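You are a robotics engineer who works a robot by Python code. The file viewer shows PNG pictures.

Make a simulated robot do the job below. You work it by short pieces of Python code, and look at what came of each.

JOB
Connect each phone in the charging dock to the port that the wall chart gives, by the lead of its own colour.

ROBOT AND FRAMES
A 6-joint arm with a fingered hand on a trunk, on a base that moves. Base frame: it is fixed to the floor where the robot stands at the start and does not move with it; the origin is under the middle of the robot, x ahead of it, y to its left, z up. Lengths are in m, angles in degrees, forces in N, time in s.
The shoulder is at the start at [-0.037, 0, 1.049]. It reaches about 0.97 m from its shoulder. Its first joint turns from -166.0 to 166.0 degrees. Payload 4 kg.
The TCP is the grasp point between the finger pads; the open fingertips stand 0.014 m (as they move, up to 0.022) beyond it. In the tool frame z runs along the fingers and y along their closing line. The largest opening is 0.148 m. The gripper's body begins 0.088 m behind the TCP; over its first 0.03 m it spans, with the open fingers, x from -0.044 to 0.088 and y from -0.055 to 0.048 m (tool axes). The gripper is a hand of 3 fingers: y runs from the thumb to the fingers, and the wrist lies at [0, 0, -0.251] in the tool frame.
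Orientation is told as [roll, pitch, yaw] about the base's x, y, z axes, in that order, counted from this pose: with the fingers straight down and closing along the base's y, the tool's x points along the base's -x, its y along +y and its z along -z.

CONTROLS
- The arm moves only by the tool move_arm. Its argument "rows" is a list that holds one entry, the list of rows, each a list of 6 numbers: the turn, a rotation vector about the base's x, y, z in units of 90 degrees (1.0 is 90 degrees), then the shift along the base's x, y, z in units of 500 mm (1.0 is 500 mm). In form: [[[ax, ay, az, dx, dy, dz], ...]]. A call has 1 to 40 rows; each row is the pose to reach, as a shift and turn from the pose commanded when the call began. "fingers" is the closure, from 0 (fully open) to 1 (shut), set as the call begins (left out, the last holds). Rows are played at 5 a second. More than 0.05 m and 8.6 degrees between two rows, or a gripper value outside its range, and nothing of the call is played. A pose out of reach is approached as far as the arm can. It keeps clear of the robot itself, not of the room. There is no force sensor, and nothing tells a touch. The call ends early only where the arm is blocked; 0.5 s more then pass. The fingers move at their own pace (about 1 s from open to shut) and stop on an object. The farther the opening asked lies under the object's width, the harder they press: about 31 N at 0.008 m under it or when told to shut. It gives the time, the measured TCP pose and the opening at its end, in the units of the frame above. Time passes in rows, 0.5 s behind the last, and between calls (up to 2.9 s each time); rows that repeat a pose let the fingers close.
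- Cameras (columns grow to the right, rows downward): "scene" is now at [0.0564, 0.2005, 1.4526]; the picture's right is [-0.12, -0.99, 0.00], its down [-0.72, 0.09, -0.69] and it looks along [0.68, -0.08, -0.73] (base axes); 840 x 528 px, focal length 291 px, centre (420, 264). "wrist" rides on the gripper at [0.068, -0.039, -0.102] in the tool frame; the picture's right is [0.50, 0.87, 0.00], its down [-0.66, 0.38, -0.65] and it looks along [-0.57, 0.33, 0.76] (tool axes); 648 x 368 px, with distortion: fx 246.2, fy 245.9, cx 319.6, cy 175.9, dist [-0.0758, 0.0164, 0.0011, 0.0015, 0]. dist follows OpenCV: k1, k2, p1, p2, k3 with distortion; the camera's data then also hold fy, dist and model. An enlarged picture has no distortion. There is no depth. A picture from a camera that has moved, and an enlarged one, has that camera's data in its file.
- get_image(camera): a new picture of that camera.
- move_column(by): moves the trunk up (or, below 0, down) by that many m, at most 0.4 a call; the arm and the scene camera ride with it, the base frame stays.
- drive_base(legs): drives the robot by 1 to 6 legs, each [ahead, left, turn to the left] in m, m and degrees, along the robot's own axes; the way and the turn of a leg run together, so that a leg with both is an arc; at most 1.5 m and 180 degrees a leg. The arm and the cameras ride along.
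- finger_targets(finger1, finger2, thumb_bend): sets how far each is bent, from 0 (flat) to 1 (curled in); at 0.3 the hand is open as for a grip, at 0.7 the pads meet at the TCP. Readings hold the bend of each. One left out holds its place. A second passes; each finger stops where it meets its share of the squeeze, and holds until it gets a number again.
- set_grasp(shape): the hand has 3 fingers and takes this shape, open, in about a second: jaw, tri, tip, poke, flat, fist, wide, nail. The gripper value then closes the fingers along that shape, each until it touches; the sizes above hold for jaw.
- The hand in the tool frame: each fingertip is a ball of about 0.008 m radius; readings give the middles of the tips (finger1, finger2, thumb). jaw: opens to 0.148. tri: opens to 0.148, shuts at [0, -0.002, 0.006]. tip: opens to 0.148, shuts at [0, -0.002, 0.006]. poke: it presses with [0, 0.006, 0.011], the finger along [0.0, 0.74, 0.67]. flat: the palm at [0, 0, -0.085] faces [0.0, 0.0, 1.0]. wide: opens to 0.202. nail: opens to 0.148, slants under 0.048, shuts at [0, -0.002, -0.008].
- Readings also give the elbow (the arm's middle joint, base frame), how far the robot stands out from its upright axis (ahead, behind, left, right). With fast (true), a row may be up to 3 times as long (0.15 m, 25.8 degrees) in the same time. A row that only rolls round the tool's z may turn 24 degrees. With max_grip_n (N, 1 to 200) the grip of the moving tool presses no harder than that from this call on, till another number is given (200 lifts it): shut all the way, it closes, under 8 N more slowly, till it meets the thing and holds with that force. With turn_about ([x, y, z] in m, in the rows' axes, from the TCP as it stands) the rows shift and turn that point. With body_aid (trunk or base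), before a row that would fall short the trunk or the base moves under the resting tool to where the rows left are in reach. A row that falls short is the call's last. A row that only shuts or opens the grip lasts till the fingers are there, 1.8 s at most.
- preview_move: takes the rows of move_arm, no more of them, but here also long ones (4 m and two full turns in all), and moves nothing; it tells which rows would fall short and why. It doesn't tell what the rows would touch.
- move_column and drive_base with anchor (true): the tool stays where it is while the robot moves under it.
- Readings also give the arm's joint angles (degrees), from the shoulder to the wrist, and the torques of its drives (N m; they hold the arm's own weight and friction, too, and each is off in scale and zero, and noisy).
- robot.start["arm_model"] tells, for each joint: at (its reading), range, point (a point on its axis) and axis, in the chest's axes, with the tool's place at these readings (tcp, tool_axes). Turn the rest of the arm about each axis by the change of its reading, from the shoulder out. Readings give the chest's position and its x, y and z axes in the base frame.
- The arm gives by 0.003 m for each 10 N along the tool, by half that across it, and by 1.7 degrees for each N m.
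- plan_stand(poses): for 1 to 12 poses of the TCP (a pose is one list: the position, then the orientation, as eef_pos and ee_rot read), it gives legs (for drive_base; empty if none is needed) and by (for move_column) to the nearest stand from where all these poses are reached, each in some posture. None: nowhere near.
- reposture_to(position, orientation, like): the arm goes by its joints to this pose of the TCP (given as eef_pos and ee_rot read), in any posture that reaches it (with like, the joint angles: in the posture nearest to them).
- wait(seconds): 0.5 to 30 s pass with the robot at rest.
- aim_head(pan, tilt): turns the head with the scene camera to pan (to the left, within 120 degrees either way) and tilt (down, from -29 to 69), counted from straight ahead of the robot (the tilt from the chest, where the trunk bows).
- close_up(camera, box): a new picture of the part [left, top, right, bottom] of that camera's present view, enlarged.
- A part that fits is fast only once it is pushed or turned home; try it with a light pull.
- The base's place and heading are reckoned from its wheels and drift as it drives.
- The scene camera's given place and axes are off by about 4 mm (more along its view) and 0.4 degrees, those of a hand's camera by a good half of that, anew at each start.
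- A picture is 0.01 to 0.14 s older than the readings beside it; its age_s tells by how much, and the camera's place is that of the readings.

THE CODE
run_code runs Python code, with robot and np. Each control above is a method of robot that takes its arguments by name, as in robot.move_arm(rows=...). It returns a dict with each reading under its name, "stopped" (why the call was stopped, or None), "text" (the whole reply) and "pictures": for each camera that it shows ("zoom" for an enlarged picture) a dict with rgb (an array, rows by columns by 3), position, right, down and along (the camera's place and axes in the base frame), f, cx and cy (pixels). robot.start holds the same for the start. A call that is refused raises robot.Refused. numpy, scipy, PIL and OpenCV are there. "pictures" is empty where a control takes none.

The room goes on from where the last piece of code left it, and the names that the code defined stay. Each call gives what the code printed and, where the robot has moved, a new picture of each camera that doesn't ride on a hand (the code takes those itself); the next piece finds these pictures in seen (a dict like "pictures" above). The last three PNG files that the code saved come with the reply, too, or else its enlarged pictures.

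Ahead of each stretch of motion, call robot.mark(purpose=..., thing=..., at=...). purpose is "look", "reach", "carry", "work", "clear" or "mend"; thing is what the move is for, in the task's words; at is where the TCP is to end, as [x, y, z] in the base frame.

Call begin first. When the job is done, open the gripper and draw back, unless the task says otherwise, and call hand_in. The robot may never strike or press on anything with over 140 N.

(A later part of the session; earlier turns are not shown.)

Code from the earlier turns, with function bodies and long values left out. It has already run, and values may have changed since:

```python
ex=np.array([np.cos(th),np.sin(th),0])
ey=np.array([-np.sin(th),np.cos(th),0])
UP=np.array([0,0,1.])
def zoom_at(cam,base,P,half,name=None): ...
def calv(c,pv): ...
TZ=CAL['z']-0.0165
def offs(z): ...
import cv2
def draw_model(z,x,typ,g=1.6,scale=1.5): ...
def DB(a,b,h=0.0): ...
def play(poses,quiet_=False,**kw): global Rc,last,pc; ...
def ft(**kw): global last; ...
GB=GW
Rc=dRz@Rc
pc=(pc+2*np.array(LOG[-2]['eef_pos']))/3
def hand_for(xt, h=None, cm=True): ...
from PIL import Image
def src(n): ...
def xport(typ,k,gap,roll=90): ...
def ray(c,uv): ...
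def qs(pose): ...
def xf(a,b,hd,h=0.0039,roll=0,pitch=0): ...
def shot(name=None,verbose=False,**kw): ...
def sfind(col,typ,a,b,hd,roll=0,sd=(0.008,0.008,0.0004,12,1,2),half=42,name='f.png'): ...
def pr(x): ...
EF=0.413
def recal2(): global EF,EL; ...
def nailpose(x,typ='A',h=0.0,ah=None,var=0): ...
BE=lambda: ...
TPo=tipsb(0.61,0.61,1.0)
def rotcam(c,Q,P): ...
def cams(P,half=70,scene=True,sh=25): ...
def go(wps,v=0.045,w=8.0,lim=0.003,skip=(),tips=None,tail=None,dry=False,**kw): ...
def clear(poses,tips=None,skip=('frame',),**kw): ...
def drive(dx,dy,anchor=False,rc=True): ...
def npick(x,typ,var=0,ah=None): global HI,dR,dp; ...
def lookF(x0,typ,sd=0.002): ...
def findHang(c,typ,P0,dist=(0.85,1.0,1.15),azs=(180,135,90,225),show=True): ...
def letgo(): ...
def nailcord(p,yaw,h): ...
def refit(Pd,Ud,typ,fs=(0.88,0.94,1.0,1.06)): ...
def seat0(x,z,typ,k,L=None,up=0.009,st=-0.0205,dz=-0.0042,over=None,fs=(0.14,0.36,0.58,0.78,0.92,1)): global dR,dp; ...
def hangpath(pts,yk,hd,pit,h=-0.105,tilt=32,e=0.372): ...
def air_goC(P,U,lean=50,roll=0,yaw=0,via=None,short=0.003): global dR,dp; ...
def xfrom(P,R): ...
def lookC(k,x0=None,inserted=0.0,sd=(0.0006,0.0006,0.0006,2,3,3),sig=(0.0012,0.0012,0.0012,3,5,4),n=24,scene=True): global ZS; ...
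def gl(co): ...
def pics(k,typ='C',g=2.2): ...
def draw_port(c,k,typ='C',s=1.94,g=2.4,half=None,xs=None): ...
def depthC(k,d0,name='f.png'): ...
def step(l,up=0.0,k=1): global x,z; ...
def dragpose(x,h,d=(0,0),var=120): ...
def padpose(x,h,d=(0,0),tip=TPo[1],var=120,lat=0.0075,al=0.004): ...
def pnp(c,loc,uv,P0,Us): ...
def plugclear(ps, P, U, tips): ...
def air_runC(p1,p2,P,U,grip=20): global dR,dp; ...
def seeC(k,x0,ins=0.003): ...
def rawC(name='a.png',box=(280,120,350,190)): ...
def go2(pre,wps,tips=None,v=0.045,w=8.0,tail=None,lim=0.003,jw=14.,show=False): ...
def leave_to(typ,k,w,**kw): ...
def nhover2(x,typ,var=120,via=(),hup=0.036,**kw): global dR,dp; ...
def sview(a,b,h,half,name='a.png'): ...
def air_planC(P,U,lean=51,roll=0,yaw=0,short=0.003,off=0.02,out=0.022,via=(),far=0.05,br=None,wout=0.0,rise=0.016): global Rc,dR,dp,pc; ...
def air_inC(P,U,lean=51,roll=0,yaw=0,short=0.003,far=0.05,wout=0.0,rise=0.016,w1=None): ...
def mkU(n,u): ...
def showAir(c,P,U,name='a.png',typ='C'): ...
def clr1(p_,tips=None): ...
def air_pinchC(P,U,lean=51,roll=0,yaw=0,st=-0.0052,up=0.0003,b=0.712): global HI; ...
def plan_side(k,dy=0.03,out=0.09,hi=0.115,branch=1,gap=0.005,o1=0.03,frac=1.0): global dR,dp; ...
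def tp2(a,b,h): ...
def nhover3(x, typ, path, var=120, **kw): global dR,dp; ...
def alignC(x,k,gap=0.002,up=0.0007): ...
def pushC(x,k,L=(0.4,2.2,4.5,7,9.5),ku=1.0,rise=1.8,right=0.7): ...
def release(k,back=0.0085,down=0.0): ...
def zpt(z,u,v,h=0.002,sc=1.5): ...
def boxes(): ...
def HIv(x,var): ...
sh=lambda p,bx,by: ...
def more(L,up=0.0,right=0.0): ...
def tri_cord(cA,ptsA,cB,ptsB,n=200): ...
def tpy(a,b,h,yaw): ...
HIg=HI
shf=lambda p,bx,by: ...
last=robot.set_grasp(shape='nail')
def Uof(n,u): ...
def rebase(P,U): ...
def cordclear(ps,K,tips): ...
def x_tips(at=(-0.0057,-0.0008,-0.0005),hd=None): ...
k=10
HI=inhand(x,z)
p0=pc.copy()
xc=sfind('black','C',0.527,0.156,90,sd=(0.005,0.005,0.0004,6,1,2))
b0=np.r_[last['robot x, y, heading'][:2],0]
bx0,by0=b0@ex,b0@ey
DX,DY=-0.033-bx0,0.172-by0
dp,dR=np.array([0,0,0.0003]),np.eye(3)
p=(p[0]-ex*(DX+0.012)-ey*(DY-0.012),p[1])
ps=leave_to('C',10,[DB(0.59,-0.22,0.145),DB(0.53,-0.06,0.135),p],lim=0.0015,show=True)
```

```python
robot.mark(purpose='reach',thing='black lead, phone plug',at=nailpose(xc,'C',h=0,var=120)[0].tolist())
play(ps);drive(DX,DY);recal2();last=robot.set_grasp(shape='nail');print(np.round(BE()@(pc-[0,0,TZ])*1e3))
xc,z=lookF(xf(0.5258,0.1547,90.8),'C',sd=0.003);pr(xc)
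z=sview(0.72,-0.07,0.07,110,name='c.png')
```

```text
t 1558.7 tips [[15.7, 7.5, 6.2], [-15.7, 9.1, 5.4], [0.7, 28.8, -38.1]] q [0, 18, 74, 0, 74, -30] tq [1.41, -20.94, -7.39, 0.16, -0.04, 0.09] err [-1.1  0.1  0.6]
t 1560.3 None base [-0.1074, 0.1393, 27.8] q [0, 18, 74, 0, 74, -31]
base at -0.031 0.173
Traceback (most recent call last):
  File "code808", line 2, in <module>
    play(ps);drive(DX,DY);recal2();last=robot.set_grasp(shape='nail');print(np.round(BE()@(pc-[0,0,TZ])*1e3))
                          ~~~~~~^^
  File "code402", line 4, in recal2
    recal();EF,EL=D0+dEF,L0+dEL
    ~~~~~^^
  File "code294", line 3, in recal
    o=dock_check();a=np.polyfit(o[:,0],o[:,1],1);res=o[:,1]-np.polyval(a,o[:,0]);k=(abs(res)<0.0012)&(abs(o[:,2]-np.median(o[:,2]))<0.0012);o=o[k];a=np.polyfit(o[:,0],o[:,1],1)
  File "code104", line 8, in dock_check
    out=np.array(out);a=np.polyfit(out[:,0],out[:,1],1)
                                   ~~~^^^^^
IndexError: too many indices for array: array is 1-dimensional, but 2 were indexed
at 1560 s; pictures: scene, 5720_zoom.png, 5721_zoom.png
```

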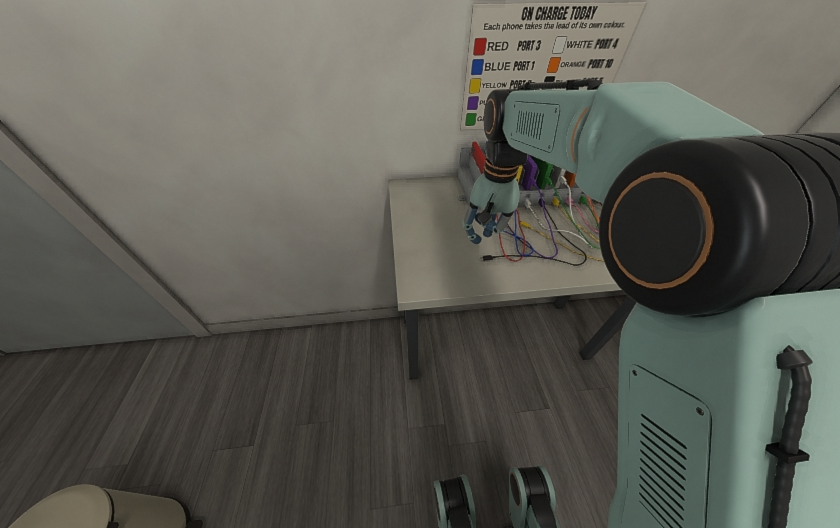

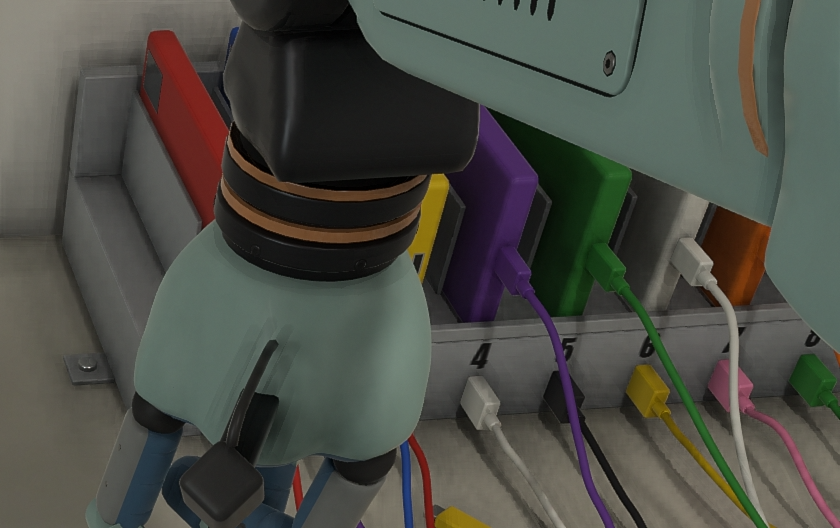

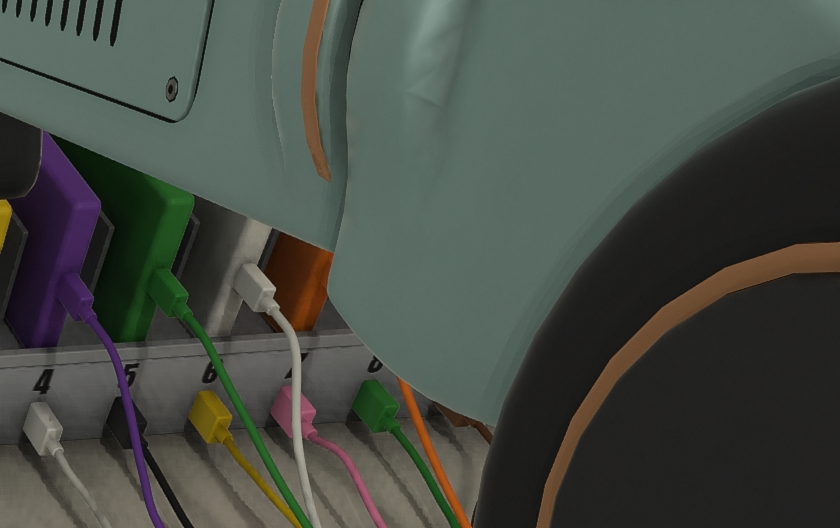

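```python
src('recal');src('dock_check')
last=robot.set_grasp(shape='nail');print(np.round(BE()@(pc-[0,0,TZ])*1e3))
xc=sfind('black','C',0.5258,0.1547,90.8,sd=(0.004,0.004,0.0004,4,1,2),name='b.png')
xc2,z=lookF(xc,'C',sd=0.002);pr(xc2)
```

```text
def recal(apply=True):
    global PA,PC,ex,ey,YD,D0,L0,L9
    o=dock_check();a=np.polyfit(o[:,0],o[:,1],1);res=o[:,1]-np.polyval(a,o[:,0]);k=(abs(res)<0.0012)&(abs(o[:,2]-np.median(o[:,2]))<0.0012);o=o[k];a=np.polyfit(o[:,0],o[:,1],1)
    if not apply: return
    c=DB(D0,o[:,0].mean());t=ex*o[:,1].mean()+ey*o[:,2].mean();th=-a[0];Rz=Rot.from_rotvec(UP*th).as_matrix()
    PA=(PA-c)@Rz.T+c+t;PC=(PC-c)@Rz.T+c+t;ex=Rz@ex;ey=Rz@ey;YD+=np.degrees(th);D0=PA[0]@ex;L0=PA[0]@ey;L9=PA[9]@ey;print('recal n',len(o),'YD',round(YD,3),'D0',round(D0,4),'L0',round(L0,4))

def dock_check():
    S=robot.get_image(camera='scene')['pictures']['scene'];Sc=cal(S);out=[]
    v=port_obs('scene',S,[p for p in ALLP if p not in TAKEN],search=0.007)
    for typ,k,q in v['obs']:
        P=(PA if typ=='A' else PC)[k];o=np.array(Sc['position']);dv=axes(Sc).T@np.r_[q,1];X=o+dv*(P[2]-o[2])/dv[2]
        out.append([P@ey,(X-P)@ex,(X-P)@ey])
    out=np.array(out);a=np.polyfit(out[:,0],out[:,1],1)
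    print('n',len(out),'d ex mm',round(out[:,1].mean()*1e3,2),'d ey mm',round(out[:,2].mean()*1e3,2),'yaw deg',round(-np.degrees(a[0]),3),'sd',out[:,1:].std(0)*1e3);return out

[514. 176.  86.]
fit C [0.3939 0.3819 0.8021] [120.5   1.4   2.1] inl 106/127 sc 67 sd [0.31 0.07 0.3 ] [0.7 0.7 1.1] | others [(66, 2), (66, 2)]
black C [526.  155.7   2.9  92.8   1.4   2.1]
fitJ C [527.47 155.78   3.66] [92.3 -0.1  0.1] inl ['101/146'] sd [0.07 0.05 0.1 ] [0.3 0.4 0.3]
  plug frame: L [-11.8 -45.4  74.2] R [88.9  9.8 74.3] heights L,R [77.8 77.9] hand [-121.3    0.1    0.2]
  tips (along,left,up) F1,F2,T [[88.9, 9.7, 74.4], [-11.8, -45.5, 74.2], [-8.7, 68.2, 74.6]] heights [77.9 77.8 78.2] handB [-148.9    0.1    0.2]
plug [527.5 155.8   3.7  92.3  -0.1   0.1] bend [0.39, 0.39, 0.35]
at 1562 s; pictures: scene, b.png, w.png, f.png
```

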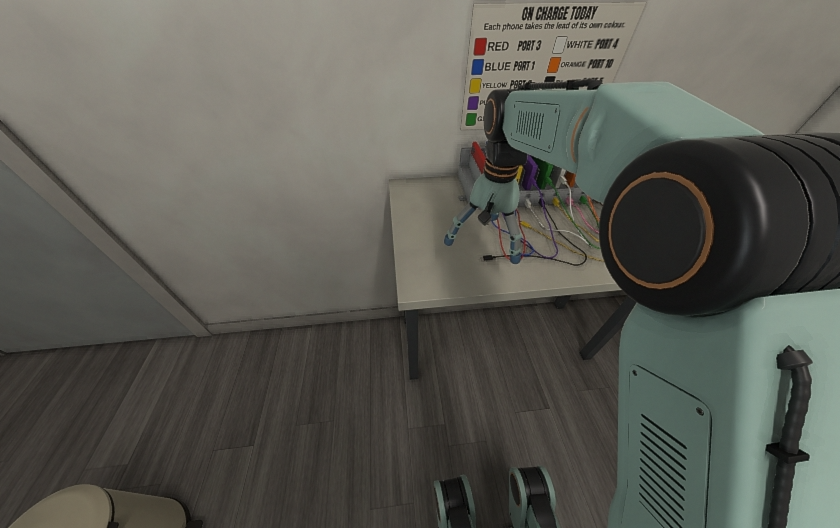

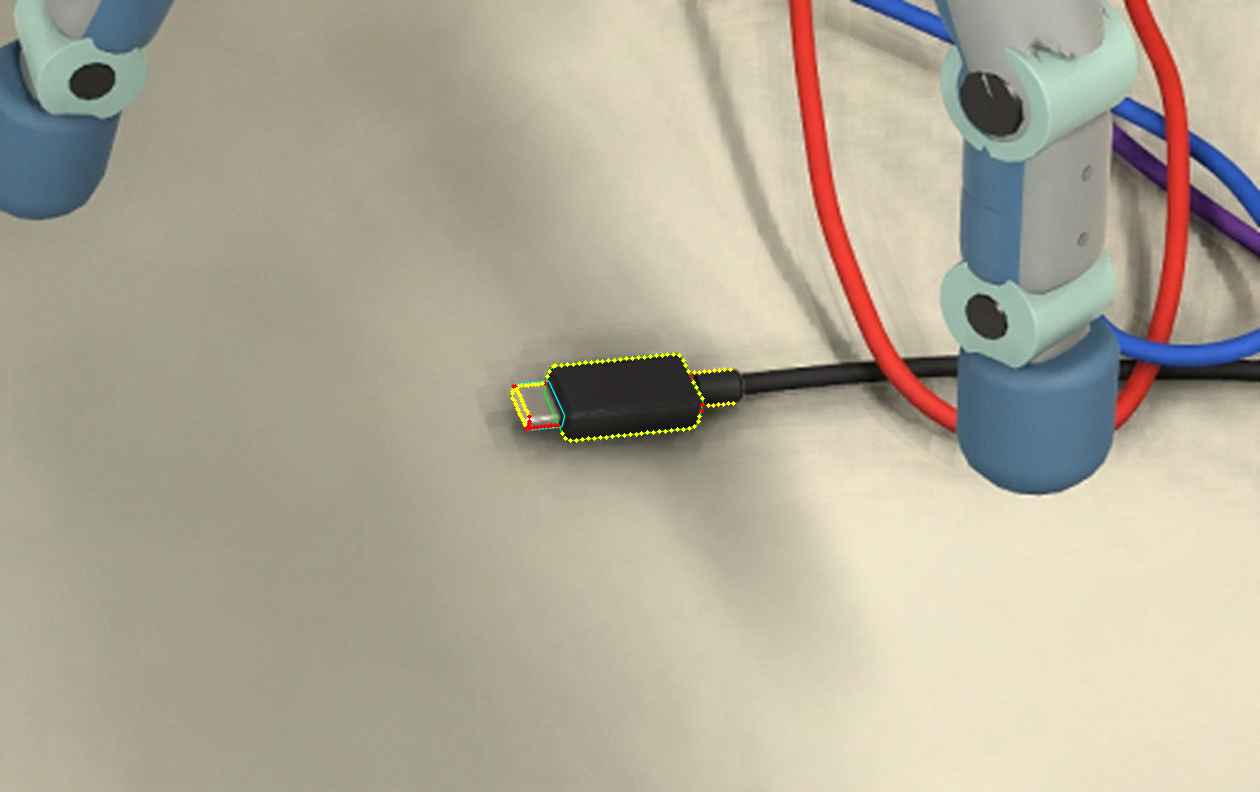

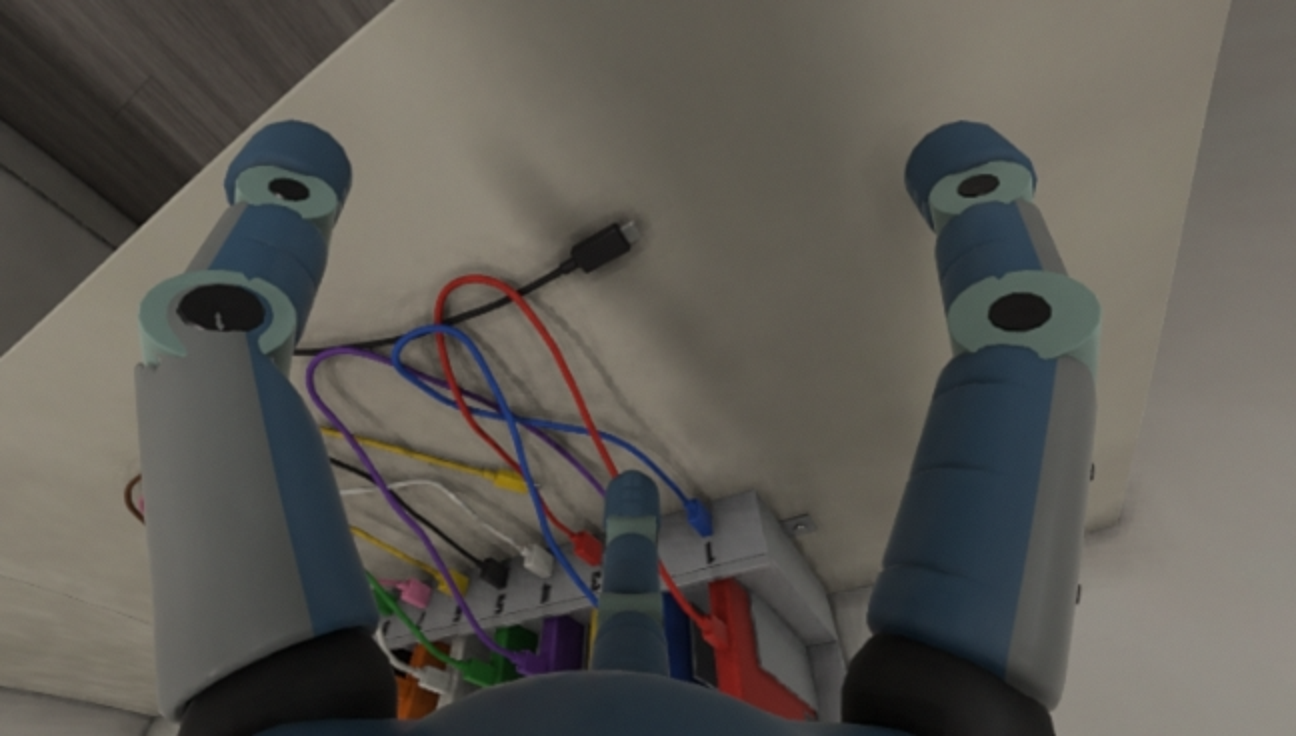

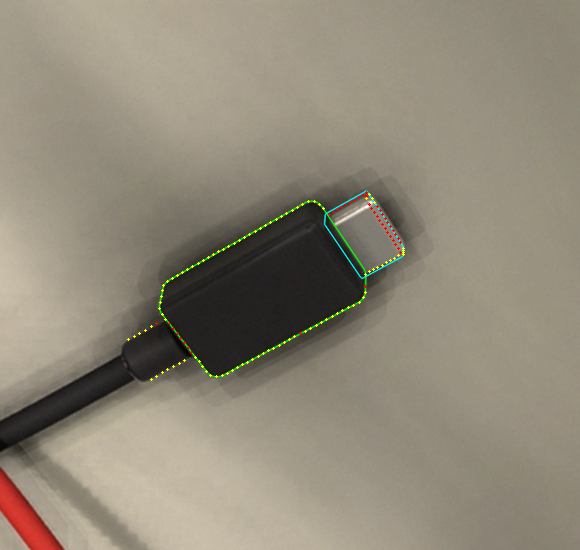

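```python
x,z=nhover3(xc2,'C',[(0.515,0.1755,0.081),(0.518,0.173,0.072),(0.521,0.170,0.062),(0.524,0.167,0.051),(0.526,0.165,0.041)]);print(dp*1e3)
Image.open('w.png').save('b.png')
dp[2]=min(dp[2],-0.0002)
x,z=npick(x,'C',var=120);pit=x[4];print(HI[0]*1e3,pit)
```

```text
t 1563.7 tips [[17.1, 11.3, -7.6], [-19.2, 11.5, -9.0], [0.1, -27.0, -8.2]] q [1, 23, 78, 0, 66, -33] tq [1.23, -22.4, -7.07, 0.08, 0.04, 0.1] err [ 0.3  1.3 -1.2]
no ports in view
fitJ C [526.75 154.79   3.53] [91.9  0.7  0.1] inl ['67/142'] sd [0.08 0.06 0.1 ] [0.4 0.5 0.3]
  plug frame: L [ -0.5 -21.5  22.8] R [30.7 -3.  20.9] heights L,R [26.2 24.8] hand [-120.2    0.     0.1]
  tips (along,left,up) F1,F2,T [[30.7, -3.0, 20.9], [-0.5, -21.5, 22.7], [-3.3, 21.4, 22.0]] heights [24.8 26.2 25.5] handB [-147.8    0.     0.1]
plug [526.8 154.8   3.5  91.9   0.7   0.1] bend [0.68, 0.67, 0.51]
[-0.8169 -1.0382  2.0677]
t 1564.8 tips [[16.2, 10.7, -7.9], [-17.3, 10.3, -7.6], [-0.6, -19.7, -7.6]] q [1, 23, 80, 0, 63, -33] tq [1.3, -21.27, -6.08, 0.06, 0.08, 0.11] err [-0.5  0.3  1.2]
t 1565.5 tips [[13.0, 8.5, -7.7], [-12.9, 8.0, -7.9], [-0.4, -14.8, -8.8]] q [1, 23, 80, 0, 63, -33] tq [1.0, -20.53, -6.46, 0.05, 0.12, 0.16] err [-1.  -0.5  2.3]
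t 1566.5 tips [[10.9, 6.4, -9.4], [-11.8, 8.3, -7.6], [-0.8, -15.1, -9.3]] q [1, 22, 78, 0, 66, -33] tq [1.03, -21.49, -7.63, 0.14, 0.07, 0.09] err [ 0.4 -0.7  0.4]
no ports in view
fitJ C [527.73 152.41  20.14] [91.4 -3.2 -0.6] inl ['45/50'] sd [0.75 0.1  0.88] [0.7 1.2 2.5]
  plug frame: L [  5.  -11.8   6.1] R [23.4  1.5  9. ] heights L,R [26.1 27.8] hand [-120.2    0.1    0.2]
  tips (along,left,up) F1,F2,T [[23.4, 1.6, 9.0], [5.0, -11.7, 6.2], [2.4, 14.1, 7.8]] heights [27.8 26.1 27.8] handB [-147.8    0.1    0.2]
plug [527.7 152.4  20.1  91.4  -3.2  -0.6] bend [0.73, 0.72, 0.59]
[-10.3927  -4.4648  -1.6291] -3.186188663907671
at 1567 s; pictures: scene, b.png, w.png, f.png
```

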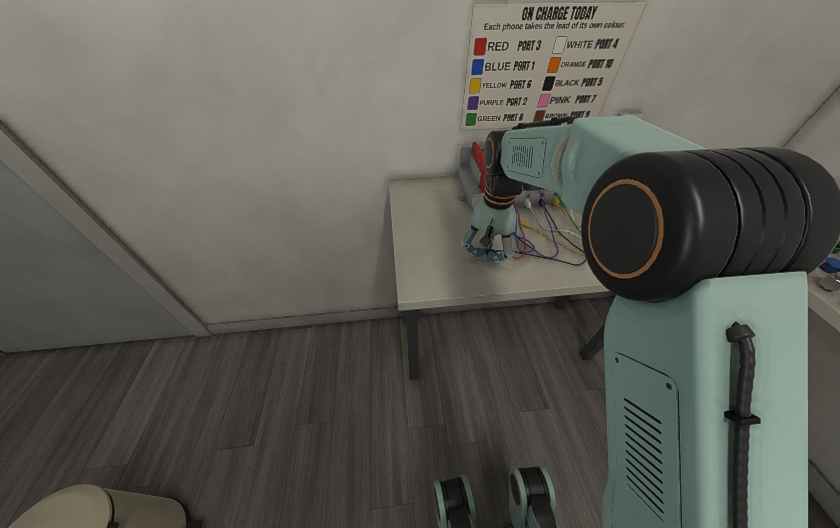

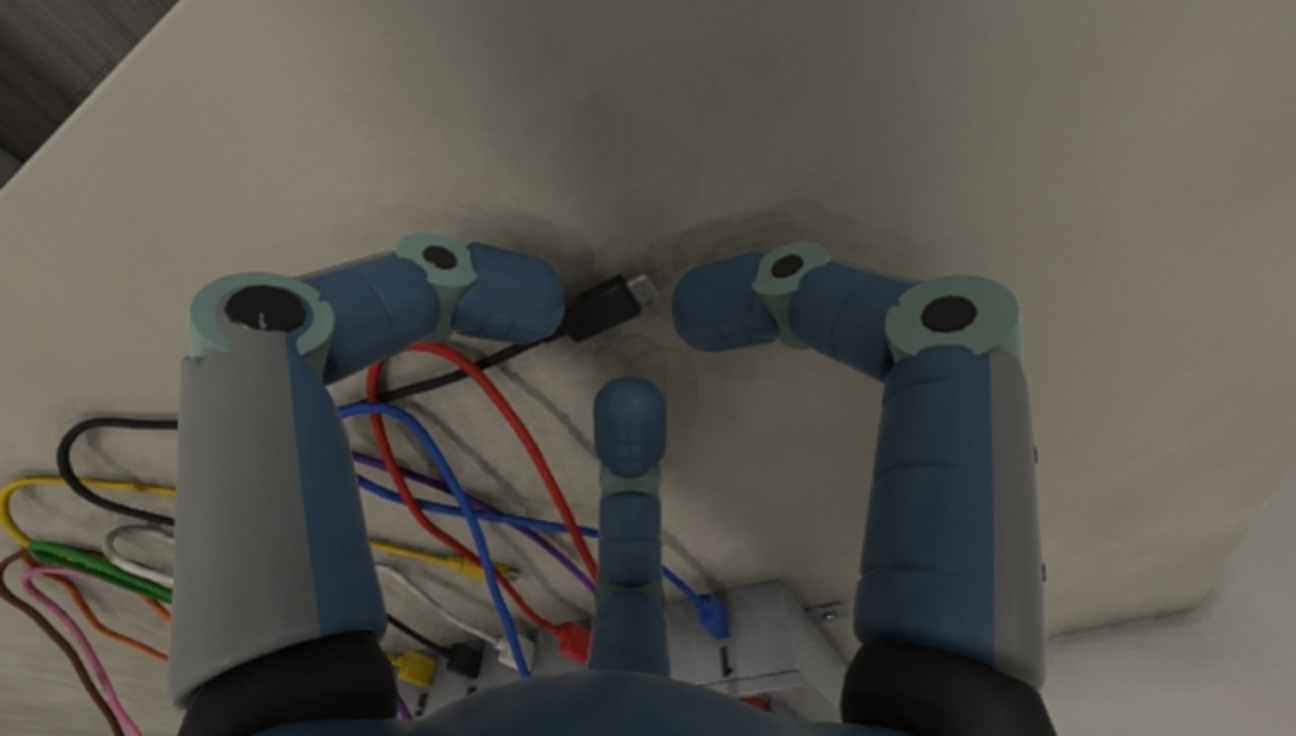

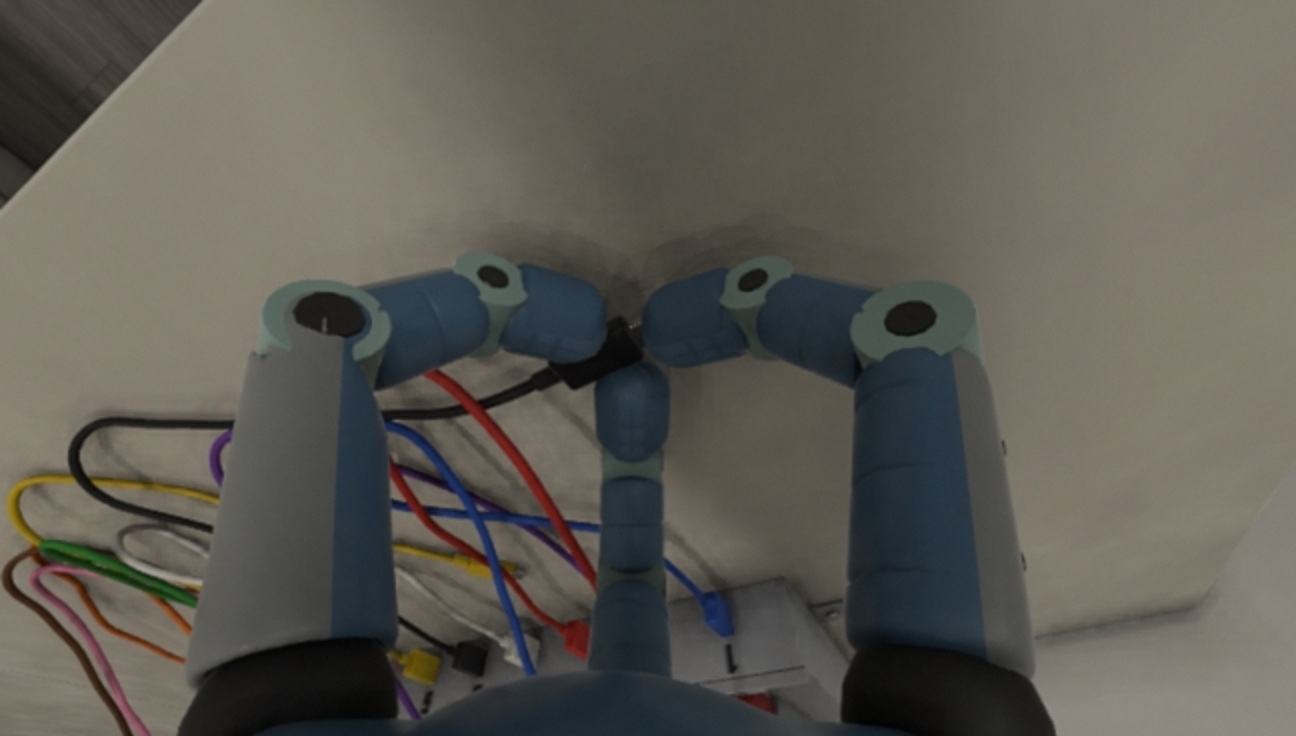

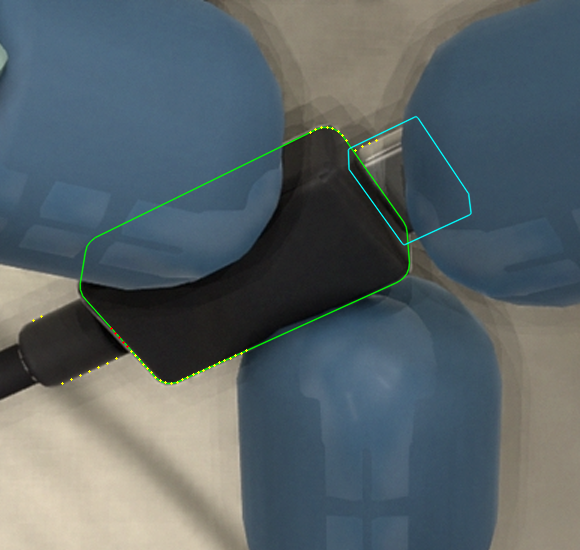

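```python
w=[hand_for(xf(a,b,hd,h,0,pit+t)) for a,b,hd,h,t in[(0.48,0.150,100,0.022,0),(0.425,0.135,113,0.026,0),(0.362,0.095,128,0.026,-4),(0.338,0.045,133,-0.035,-17),(0.366,-0.012,133,-0.108,-32)]]
tn=np.array(last['fingertips']);ps=go(w,v=0.03,w=7,dry=True,tips=tn,lim=0.004)
print([clr1(p_,tn)[0] for p_ in ps])
robot.mark(purpose='carry',thing='black lead, phone plug (hang it over the edge to grip it by its faces)',at=w[-1][0].tolist());play(ps)
W=robot.get_image(camera='wrist')['pictures']['wrist'];Image.fromarray(np.clip(W['rgb']*1.5,0,255).astype(np.uint8)).resize((1296,736),Image.BICUBIC).save('w.png')
z=sview(0.55,-0.03,0.0,120)
```

```text
rows 18 way [[2, 22, 78, 0, 66, -33], [2, 15, 90, 0, 62, -42], [4, 7, 103, 1, 57, -58], [10, -3, 117, -1, 50, -77], [13, -3, 133, -18, 24, -70], [15, 12, 137, 56, -17, -145]] J2min -4 J3 78 140 |J5|min 0
clearance all > 12 mm
[19.8, 20.4, 21.8, 24.2, 25.4, 26.2, 30, 30, 30, 30, 30, 30, 30, 30, 30, 30, 30, 30]
t 1570.7 tips [[10.9, 6.4, -9.4], [-12.1, 7.4, -8.2], [0.7, -15.9, -8.1]] q [15, 12, 137, 56, -17, -145] tq [1.49, -15.36, -3.26, -0.11, -0.36, 0.14] err [-0.7 -0.  -2.5]
at 1571 s; pictures: scene, w.png, a.png
```

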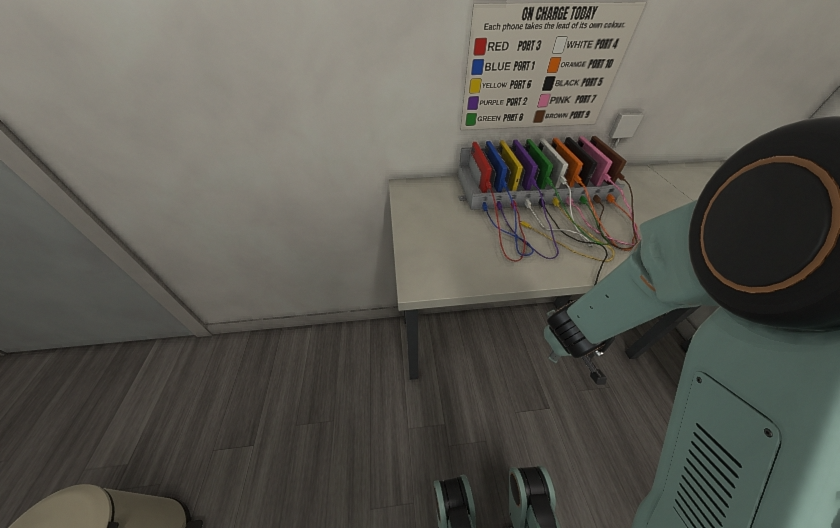

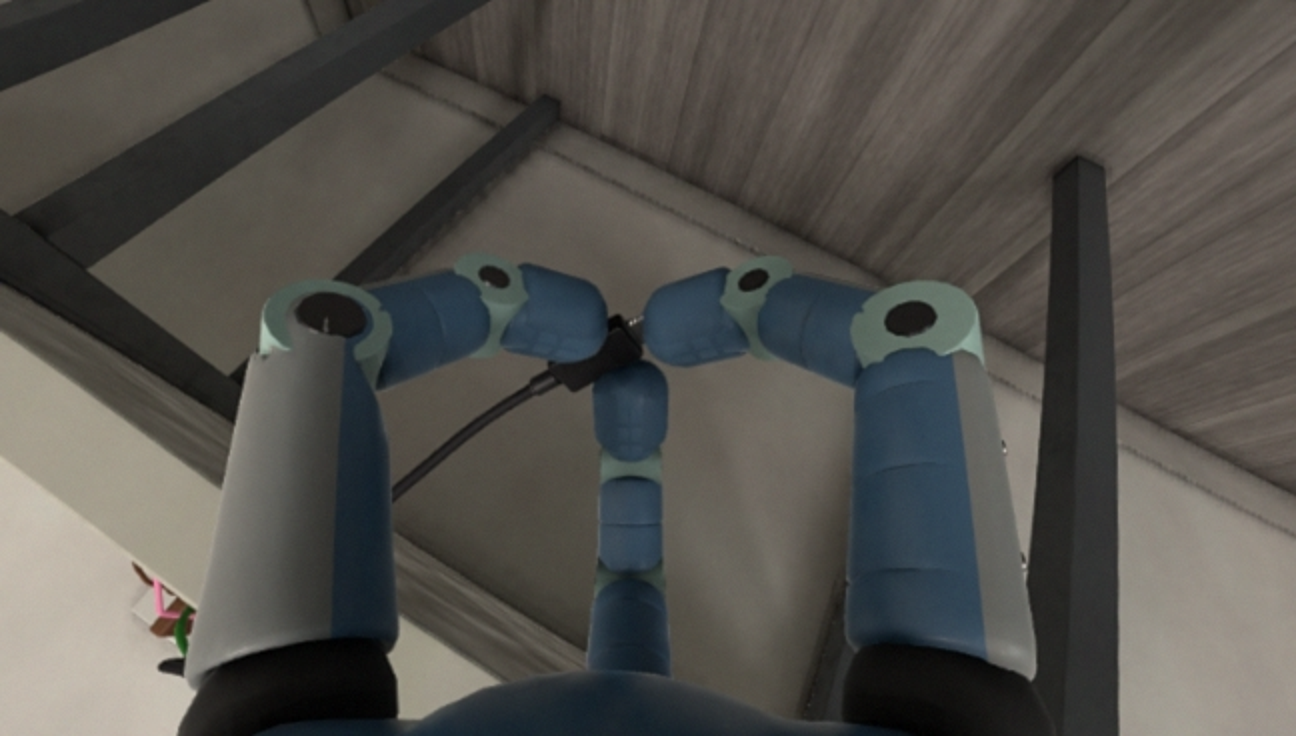

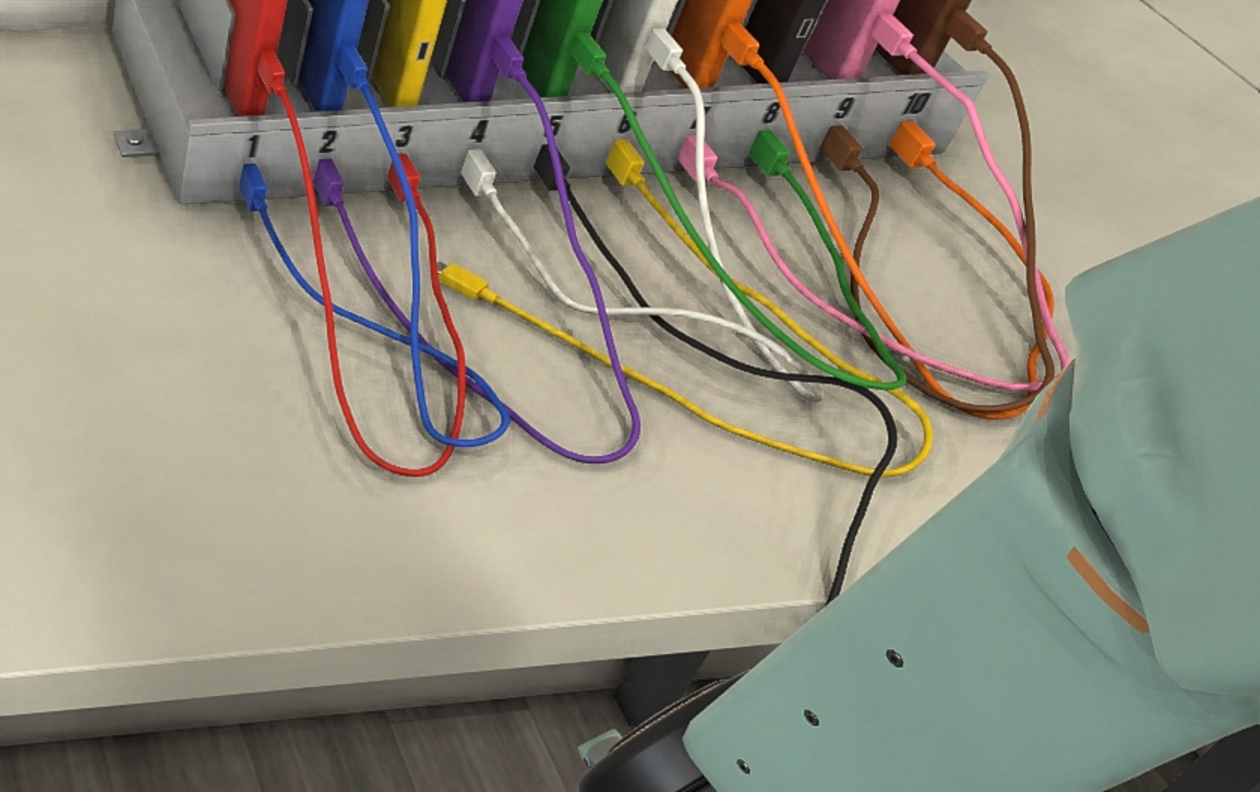

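```python
try: recal2()
except Exception as e: print('recal',e)
robot.mark(purpose='clear',thing='black lead, phone plug (let it hang)',at=pc.tolist())
letgo()
W=robot.get_image(camera='wrist')['pictures']['wrist'];Image.fromarray(np.clip(W['rgb']*1.6,0,255).astype(np.uint8)).resize((1296,736),Image.BICUBIC).save('w.png')
```

```text
n 2 d ex mm 0.36 d ey mm 1.53 yaw deg 0.109 sd [0.2002 0.0614]
recal n 2 YD 27.733 D0 0.7245 L0 0.1139
t 1572.2 tips [[28.2, 15.9, -6.8], [-28.2, 15.8, -8.1], [-0.2, -33.3, -7.2]] q [15, 12, 137, 56, -17, -145] tq [1.67, -14.52, -3.63, 0.01, -0.4, 0.08] err [-0.7 -0.  -2.4]
at 1573 s; pictures: scene, w.png
```

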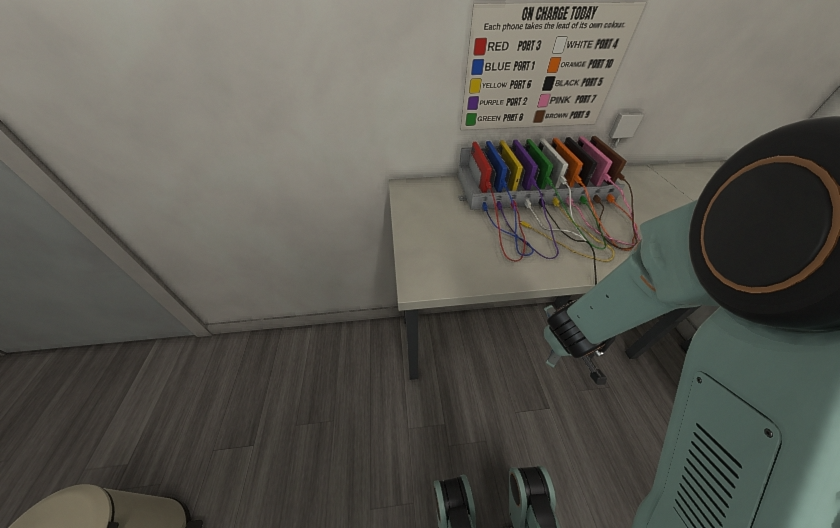

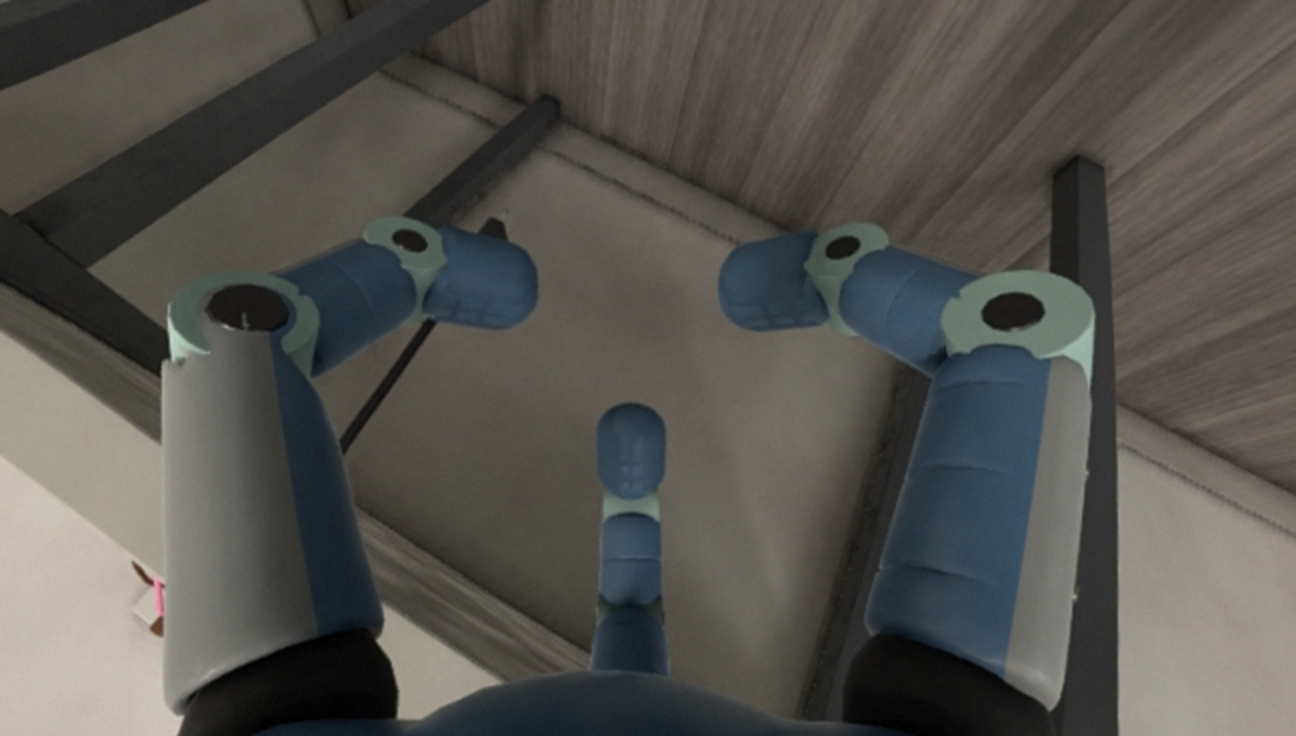

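```python
robot.mark(purpose='reach',thing='black lead, hanging phone plug',at=DB(0.39,-0.065,-0.135).tolist())
r=ft(finger1=0.62,finger2=0.62,thumb_bend=1.0)
```

```text
t 1574.8 bend [0.63, 0.62, 0.58] tips [[24.0, 13.7, -5.1], [-23.4, 13.9, -4.7], [0.4, -19.1, -8.8]]
at 1575 s; pictures: scene
```

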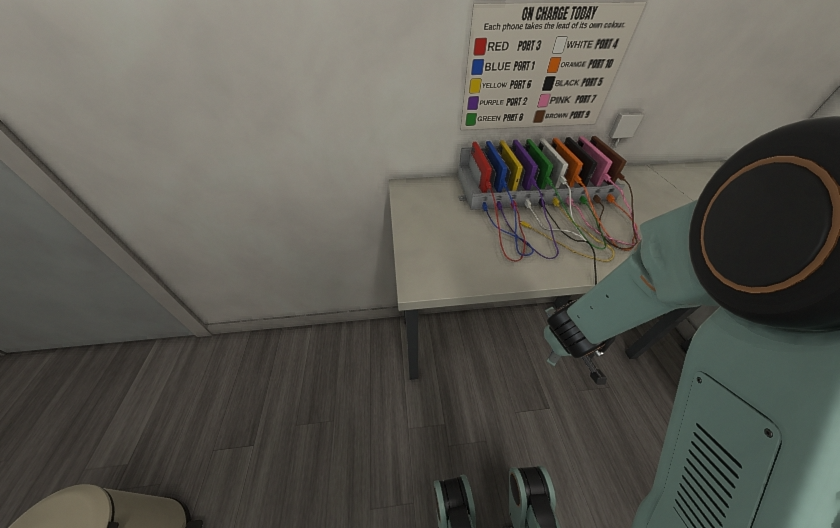

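```python
W,pv=shot(verbose=False);Wc=calv(W,pv);Image.fromarray(np.clip(W['rgb']*1.6,0,255).astype(np.uint8)).resize((1296,736),Image.BICUBIC).save('w.png')
g=cv2.GaussianBlur(W['rgb'].mean(2),(0,0),2.0);sub=g[105:135,228:258];v,u=np.unravel_index(sub.argmin(),sub.shape);u+=228;v+=105;print(u,v)
o,d=ray(Wc,(u+0.5,v+0.5));P0=o+d*((EF-0.027)-o@ex)/(d@ex);print(np.round(BE()@(P0-[0,0,TZ])*1e3))
zw=calv(zoom_at('wrist',Wc,P0,40),pv);Pd,Ud=findHang(zw,'C',P0)
```

```text
no ports in view
256 121
[ 392.  -68. -144.]
16 103 190 [ 391.6  -67.6 -136.8] nose [-0.1  -0.   -0.99] up [-0.99 -0.02  0.1 ]
15 103 190 [ 391.7  -67.7 -136.9] nose [-0.1  -0.01 -0.99] up [-0.99 -0.02  0.1 ]
-43 56 184 [ 421.7  -84.6 -155.2] nose [-0.16  0.04 -0.99] up [0.05 1.   0.03]
-43 51 178 [ 418.5  -82.7 -153.3] nose [-0.01 -0.05 -1.  ] up [ 0.09 -0.99  0.05]
at 1575 s; pictures: w.png, f.png
```

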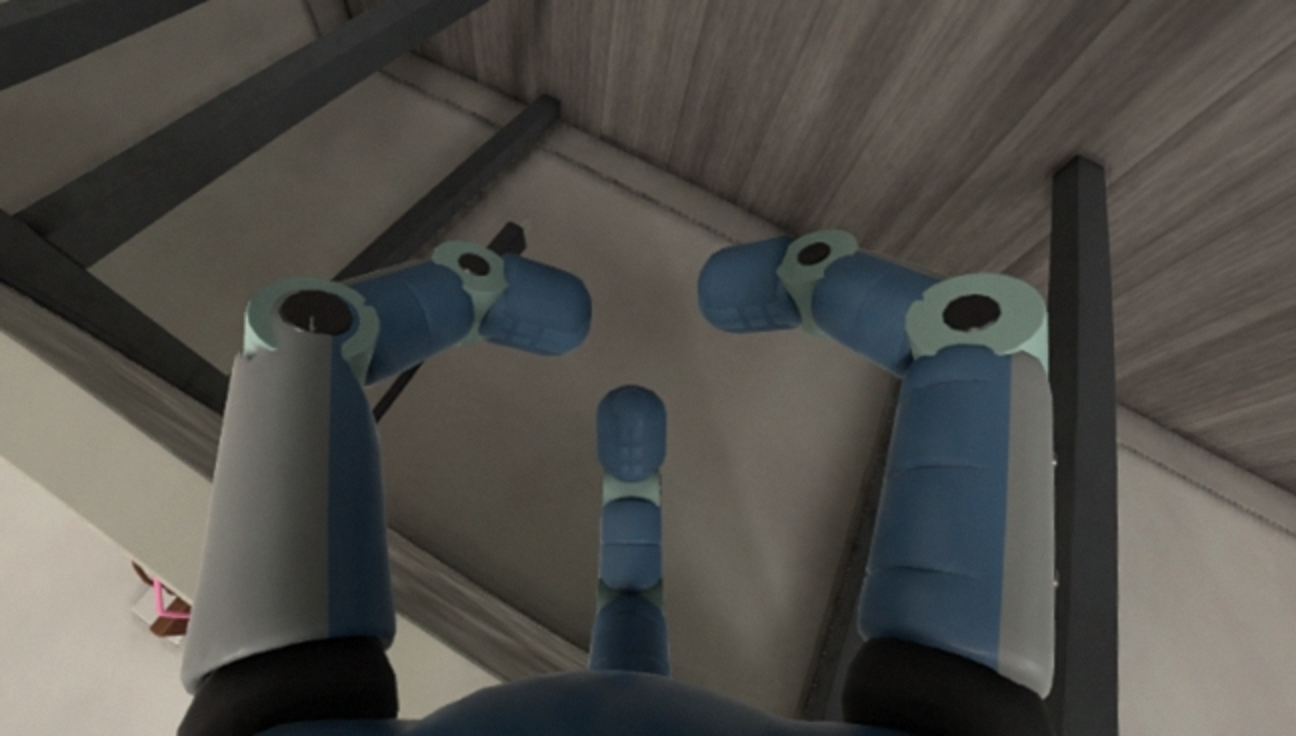

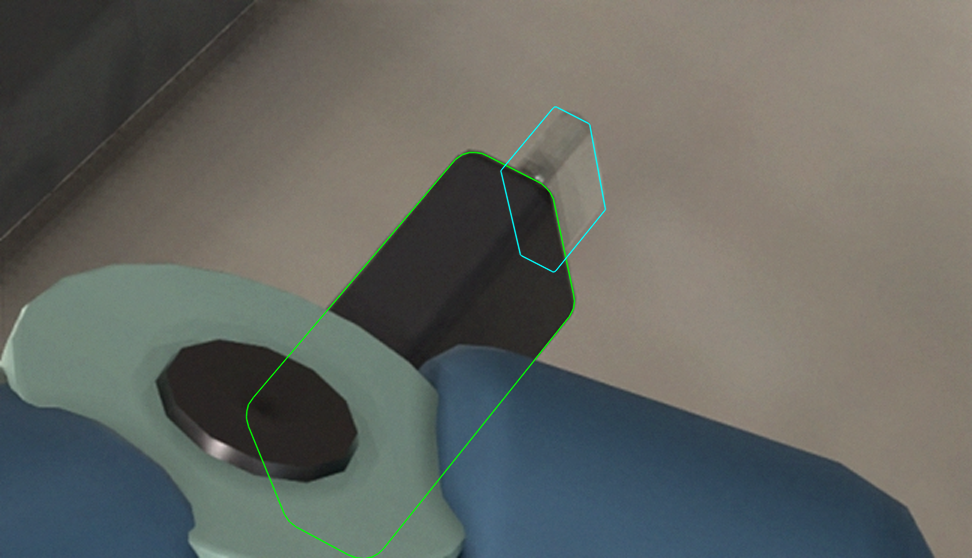

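```python
tn=np.array(last['fingertips']);PL={}
print(np.round(BE()@(pc+Rc@GB-[0,0,TZ])*1e3))
for br in(1,-1):
    try:
        p1,p2=air_planC(Pd,Ud,lean=52,off=0,out=0,br=br,short=0.005,far=0.042,rise=0.004,via=[DB(0.335,-0.03,-0.125)]);PL[br]=(p1,p2)
        clear(p1,tn,lim=0.05);print(plugclear(p1,Pd,Ud,TPo))
    except Exception as e: print(br,str(e)[:200])
```

```text
[ 363.   -3. -121.]
rows 13 way [[15, 12, 137, 56, -17, -145], [43, 19, 133, 104, 31, -140]] J2min 12 J3 133 137 |J5|min 0
clearance all > 12 mm
plug clearance [53, 53, 42, 32, 24, 20, 20, 22, 26, 31, 35, 35, 35]
[29, 19, 13, 8, 5] [(20, ''), (20, ''), (20, ''), (20, ''), (20, '')]
clearance {'table': (29.6, 'F2p', 0)}
[50, 46, 42, 37, 32, 30, 30, 31, 32, 31, 30, 29, 29]
rows 16 way [[15, 12, 137, 56, -17, -145], [43, 19, 133, -76, -31, 40]] J2min 12 J3 133 144 |J5|min 17
clearance all > 12 mm
plug clearance [52, 56, 51, 44, 38, 33, 30, 29, 29, 30, 32, 34, 37, 37, 36, 35]
[29, 19, 13, 8, 5] [(20, ''), (20, ''), (20, ''), (20, ''), (20, '')]
clearance {'table': (29.7, 'F2p', 0)}
[51, 48, 45, 43, 41, 39, 38, 38, 38, 37, 36, 34, 32, 30, 29, 29]
at 1575 s; pictures: scene
```

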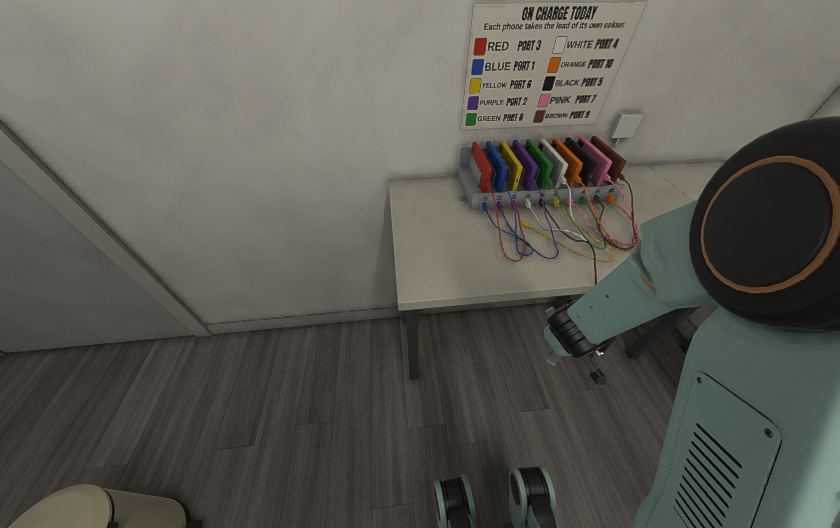

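```python
p1,p2=PL[-1]
robot.mark(purpose='reach',thing='black lead, hanging phone plug',at=p2[-1][0].tolist())
play(p1,max_grip_n=20);print(last['bend'])
if last['bend'][2]<0.95 or last['fingertips'][0][2]<0.004: ft(finger1=0.62,finger2=0.62,thumb_bend=1.0)
cs=cams(Pd,scene=True);dp,dR=offs(cs[0]);print(dp*1e3)
Image.fromarray(draw_model(rotcam(cs[0],Ud.T,Pd),np.r_[Pd,0,0,90],'C',1.8)).save('f.png');Image.fromarray(draw_model(rotcam(cs[1],Ud.T,Pd),np.r_[Pd,0,0,90],'C',1.8)).save('b.png')
```

```text
t 1578.6 tips [[20.9, 11.1, 6.1], [-19.8, 11.9, 5.2], [0.2, 28.3, -37.9]] q [43, 19, 132, -77, -31, 40] tq [3.39, -15.54, -3.78, 0.36, -0.39, 0.11] err [ 1.  -0.  -1.4]
[0.62, 0.62, 1.0]
no ports in view
[-0.1024 -0.8101  0.5289]
at 1579 s; pictures: scene, w.png, f.png, b.png
```

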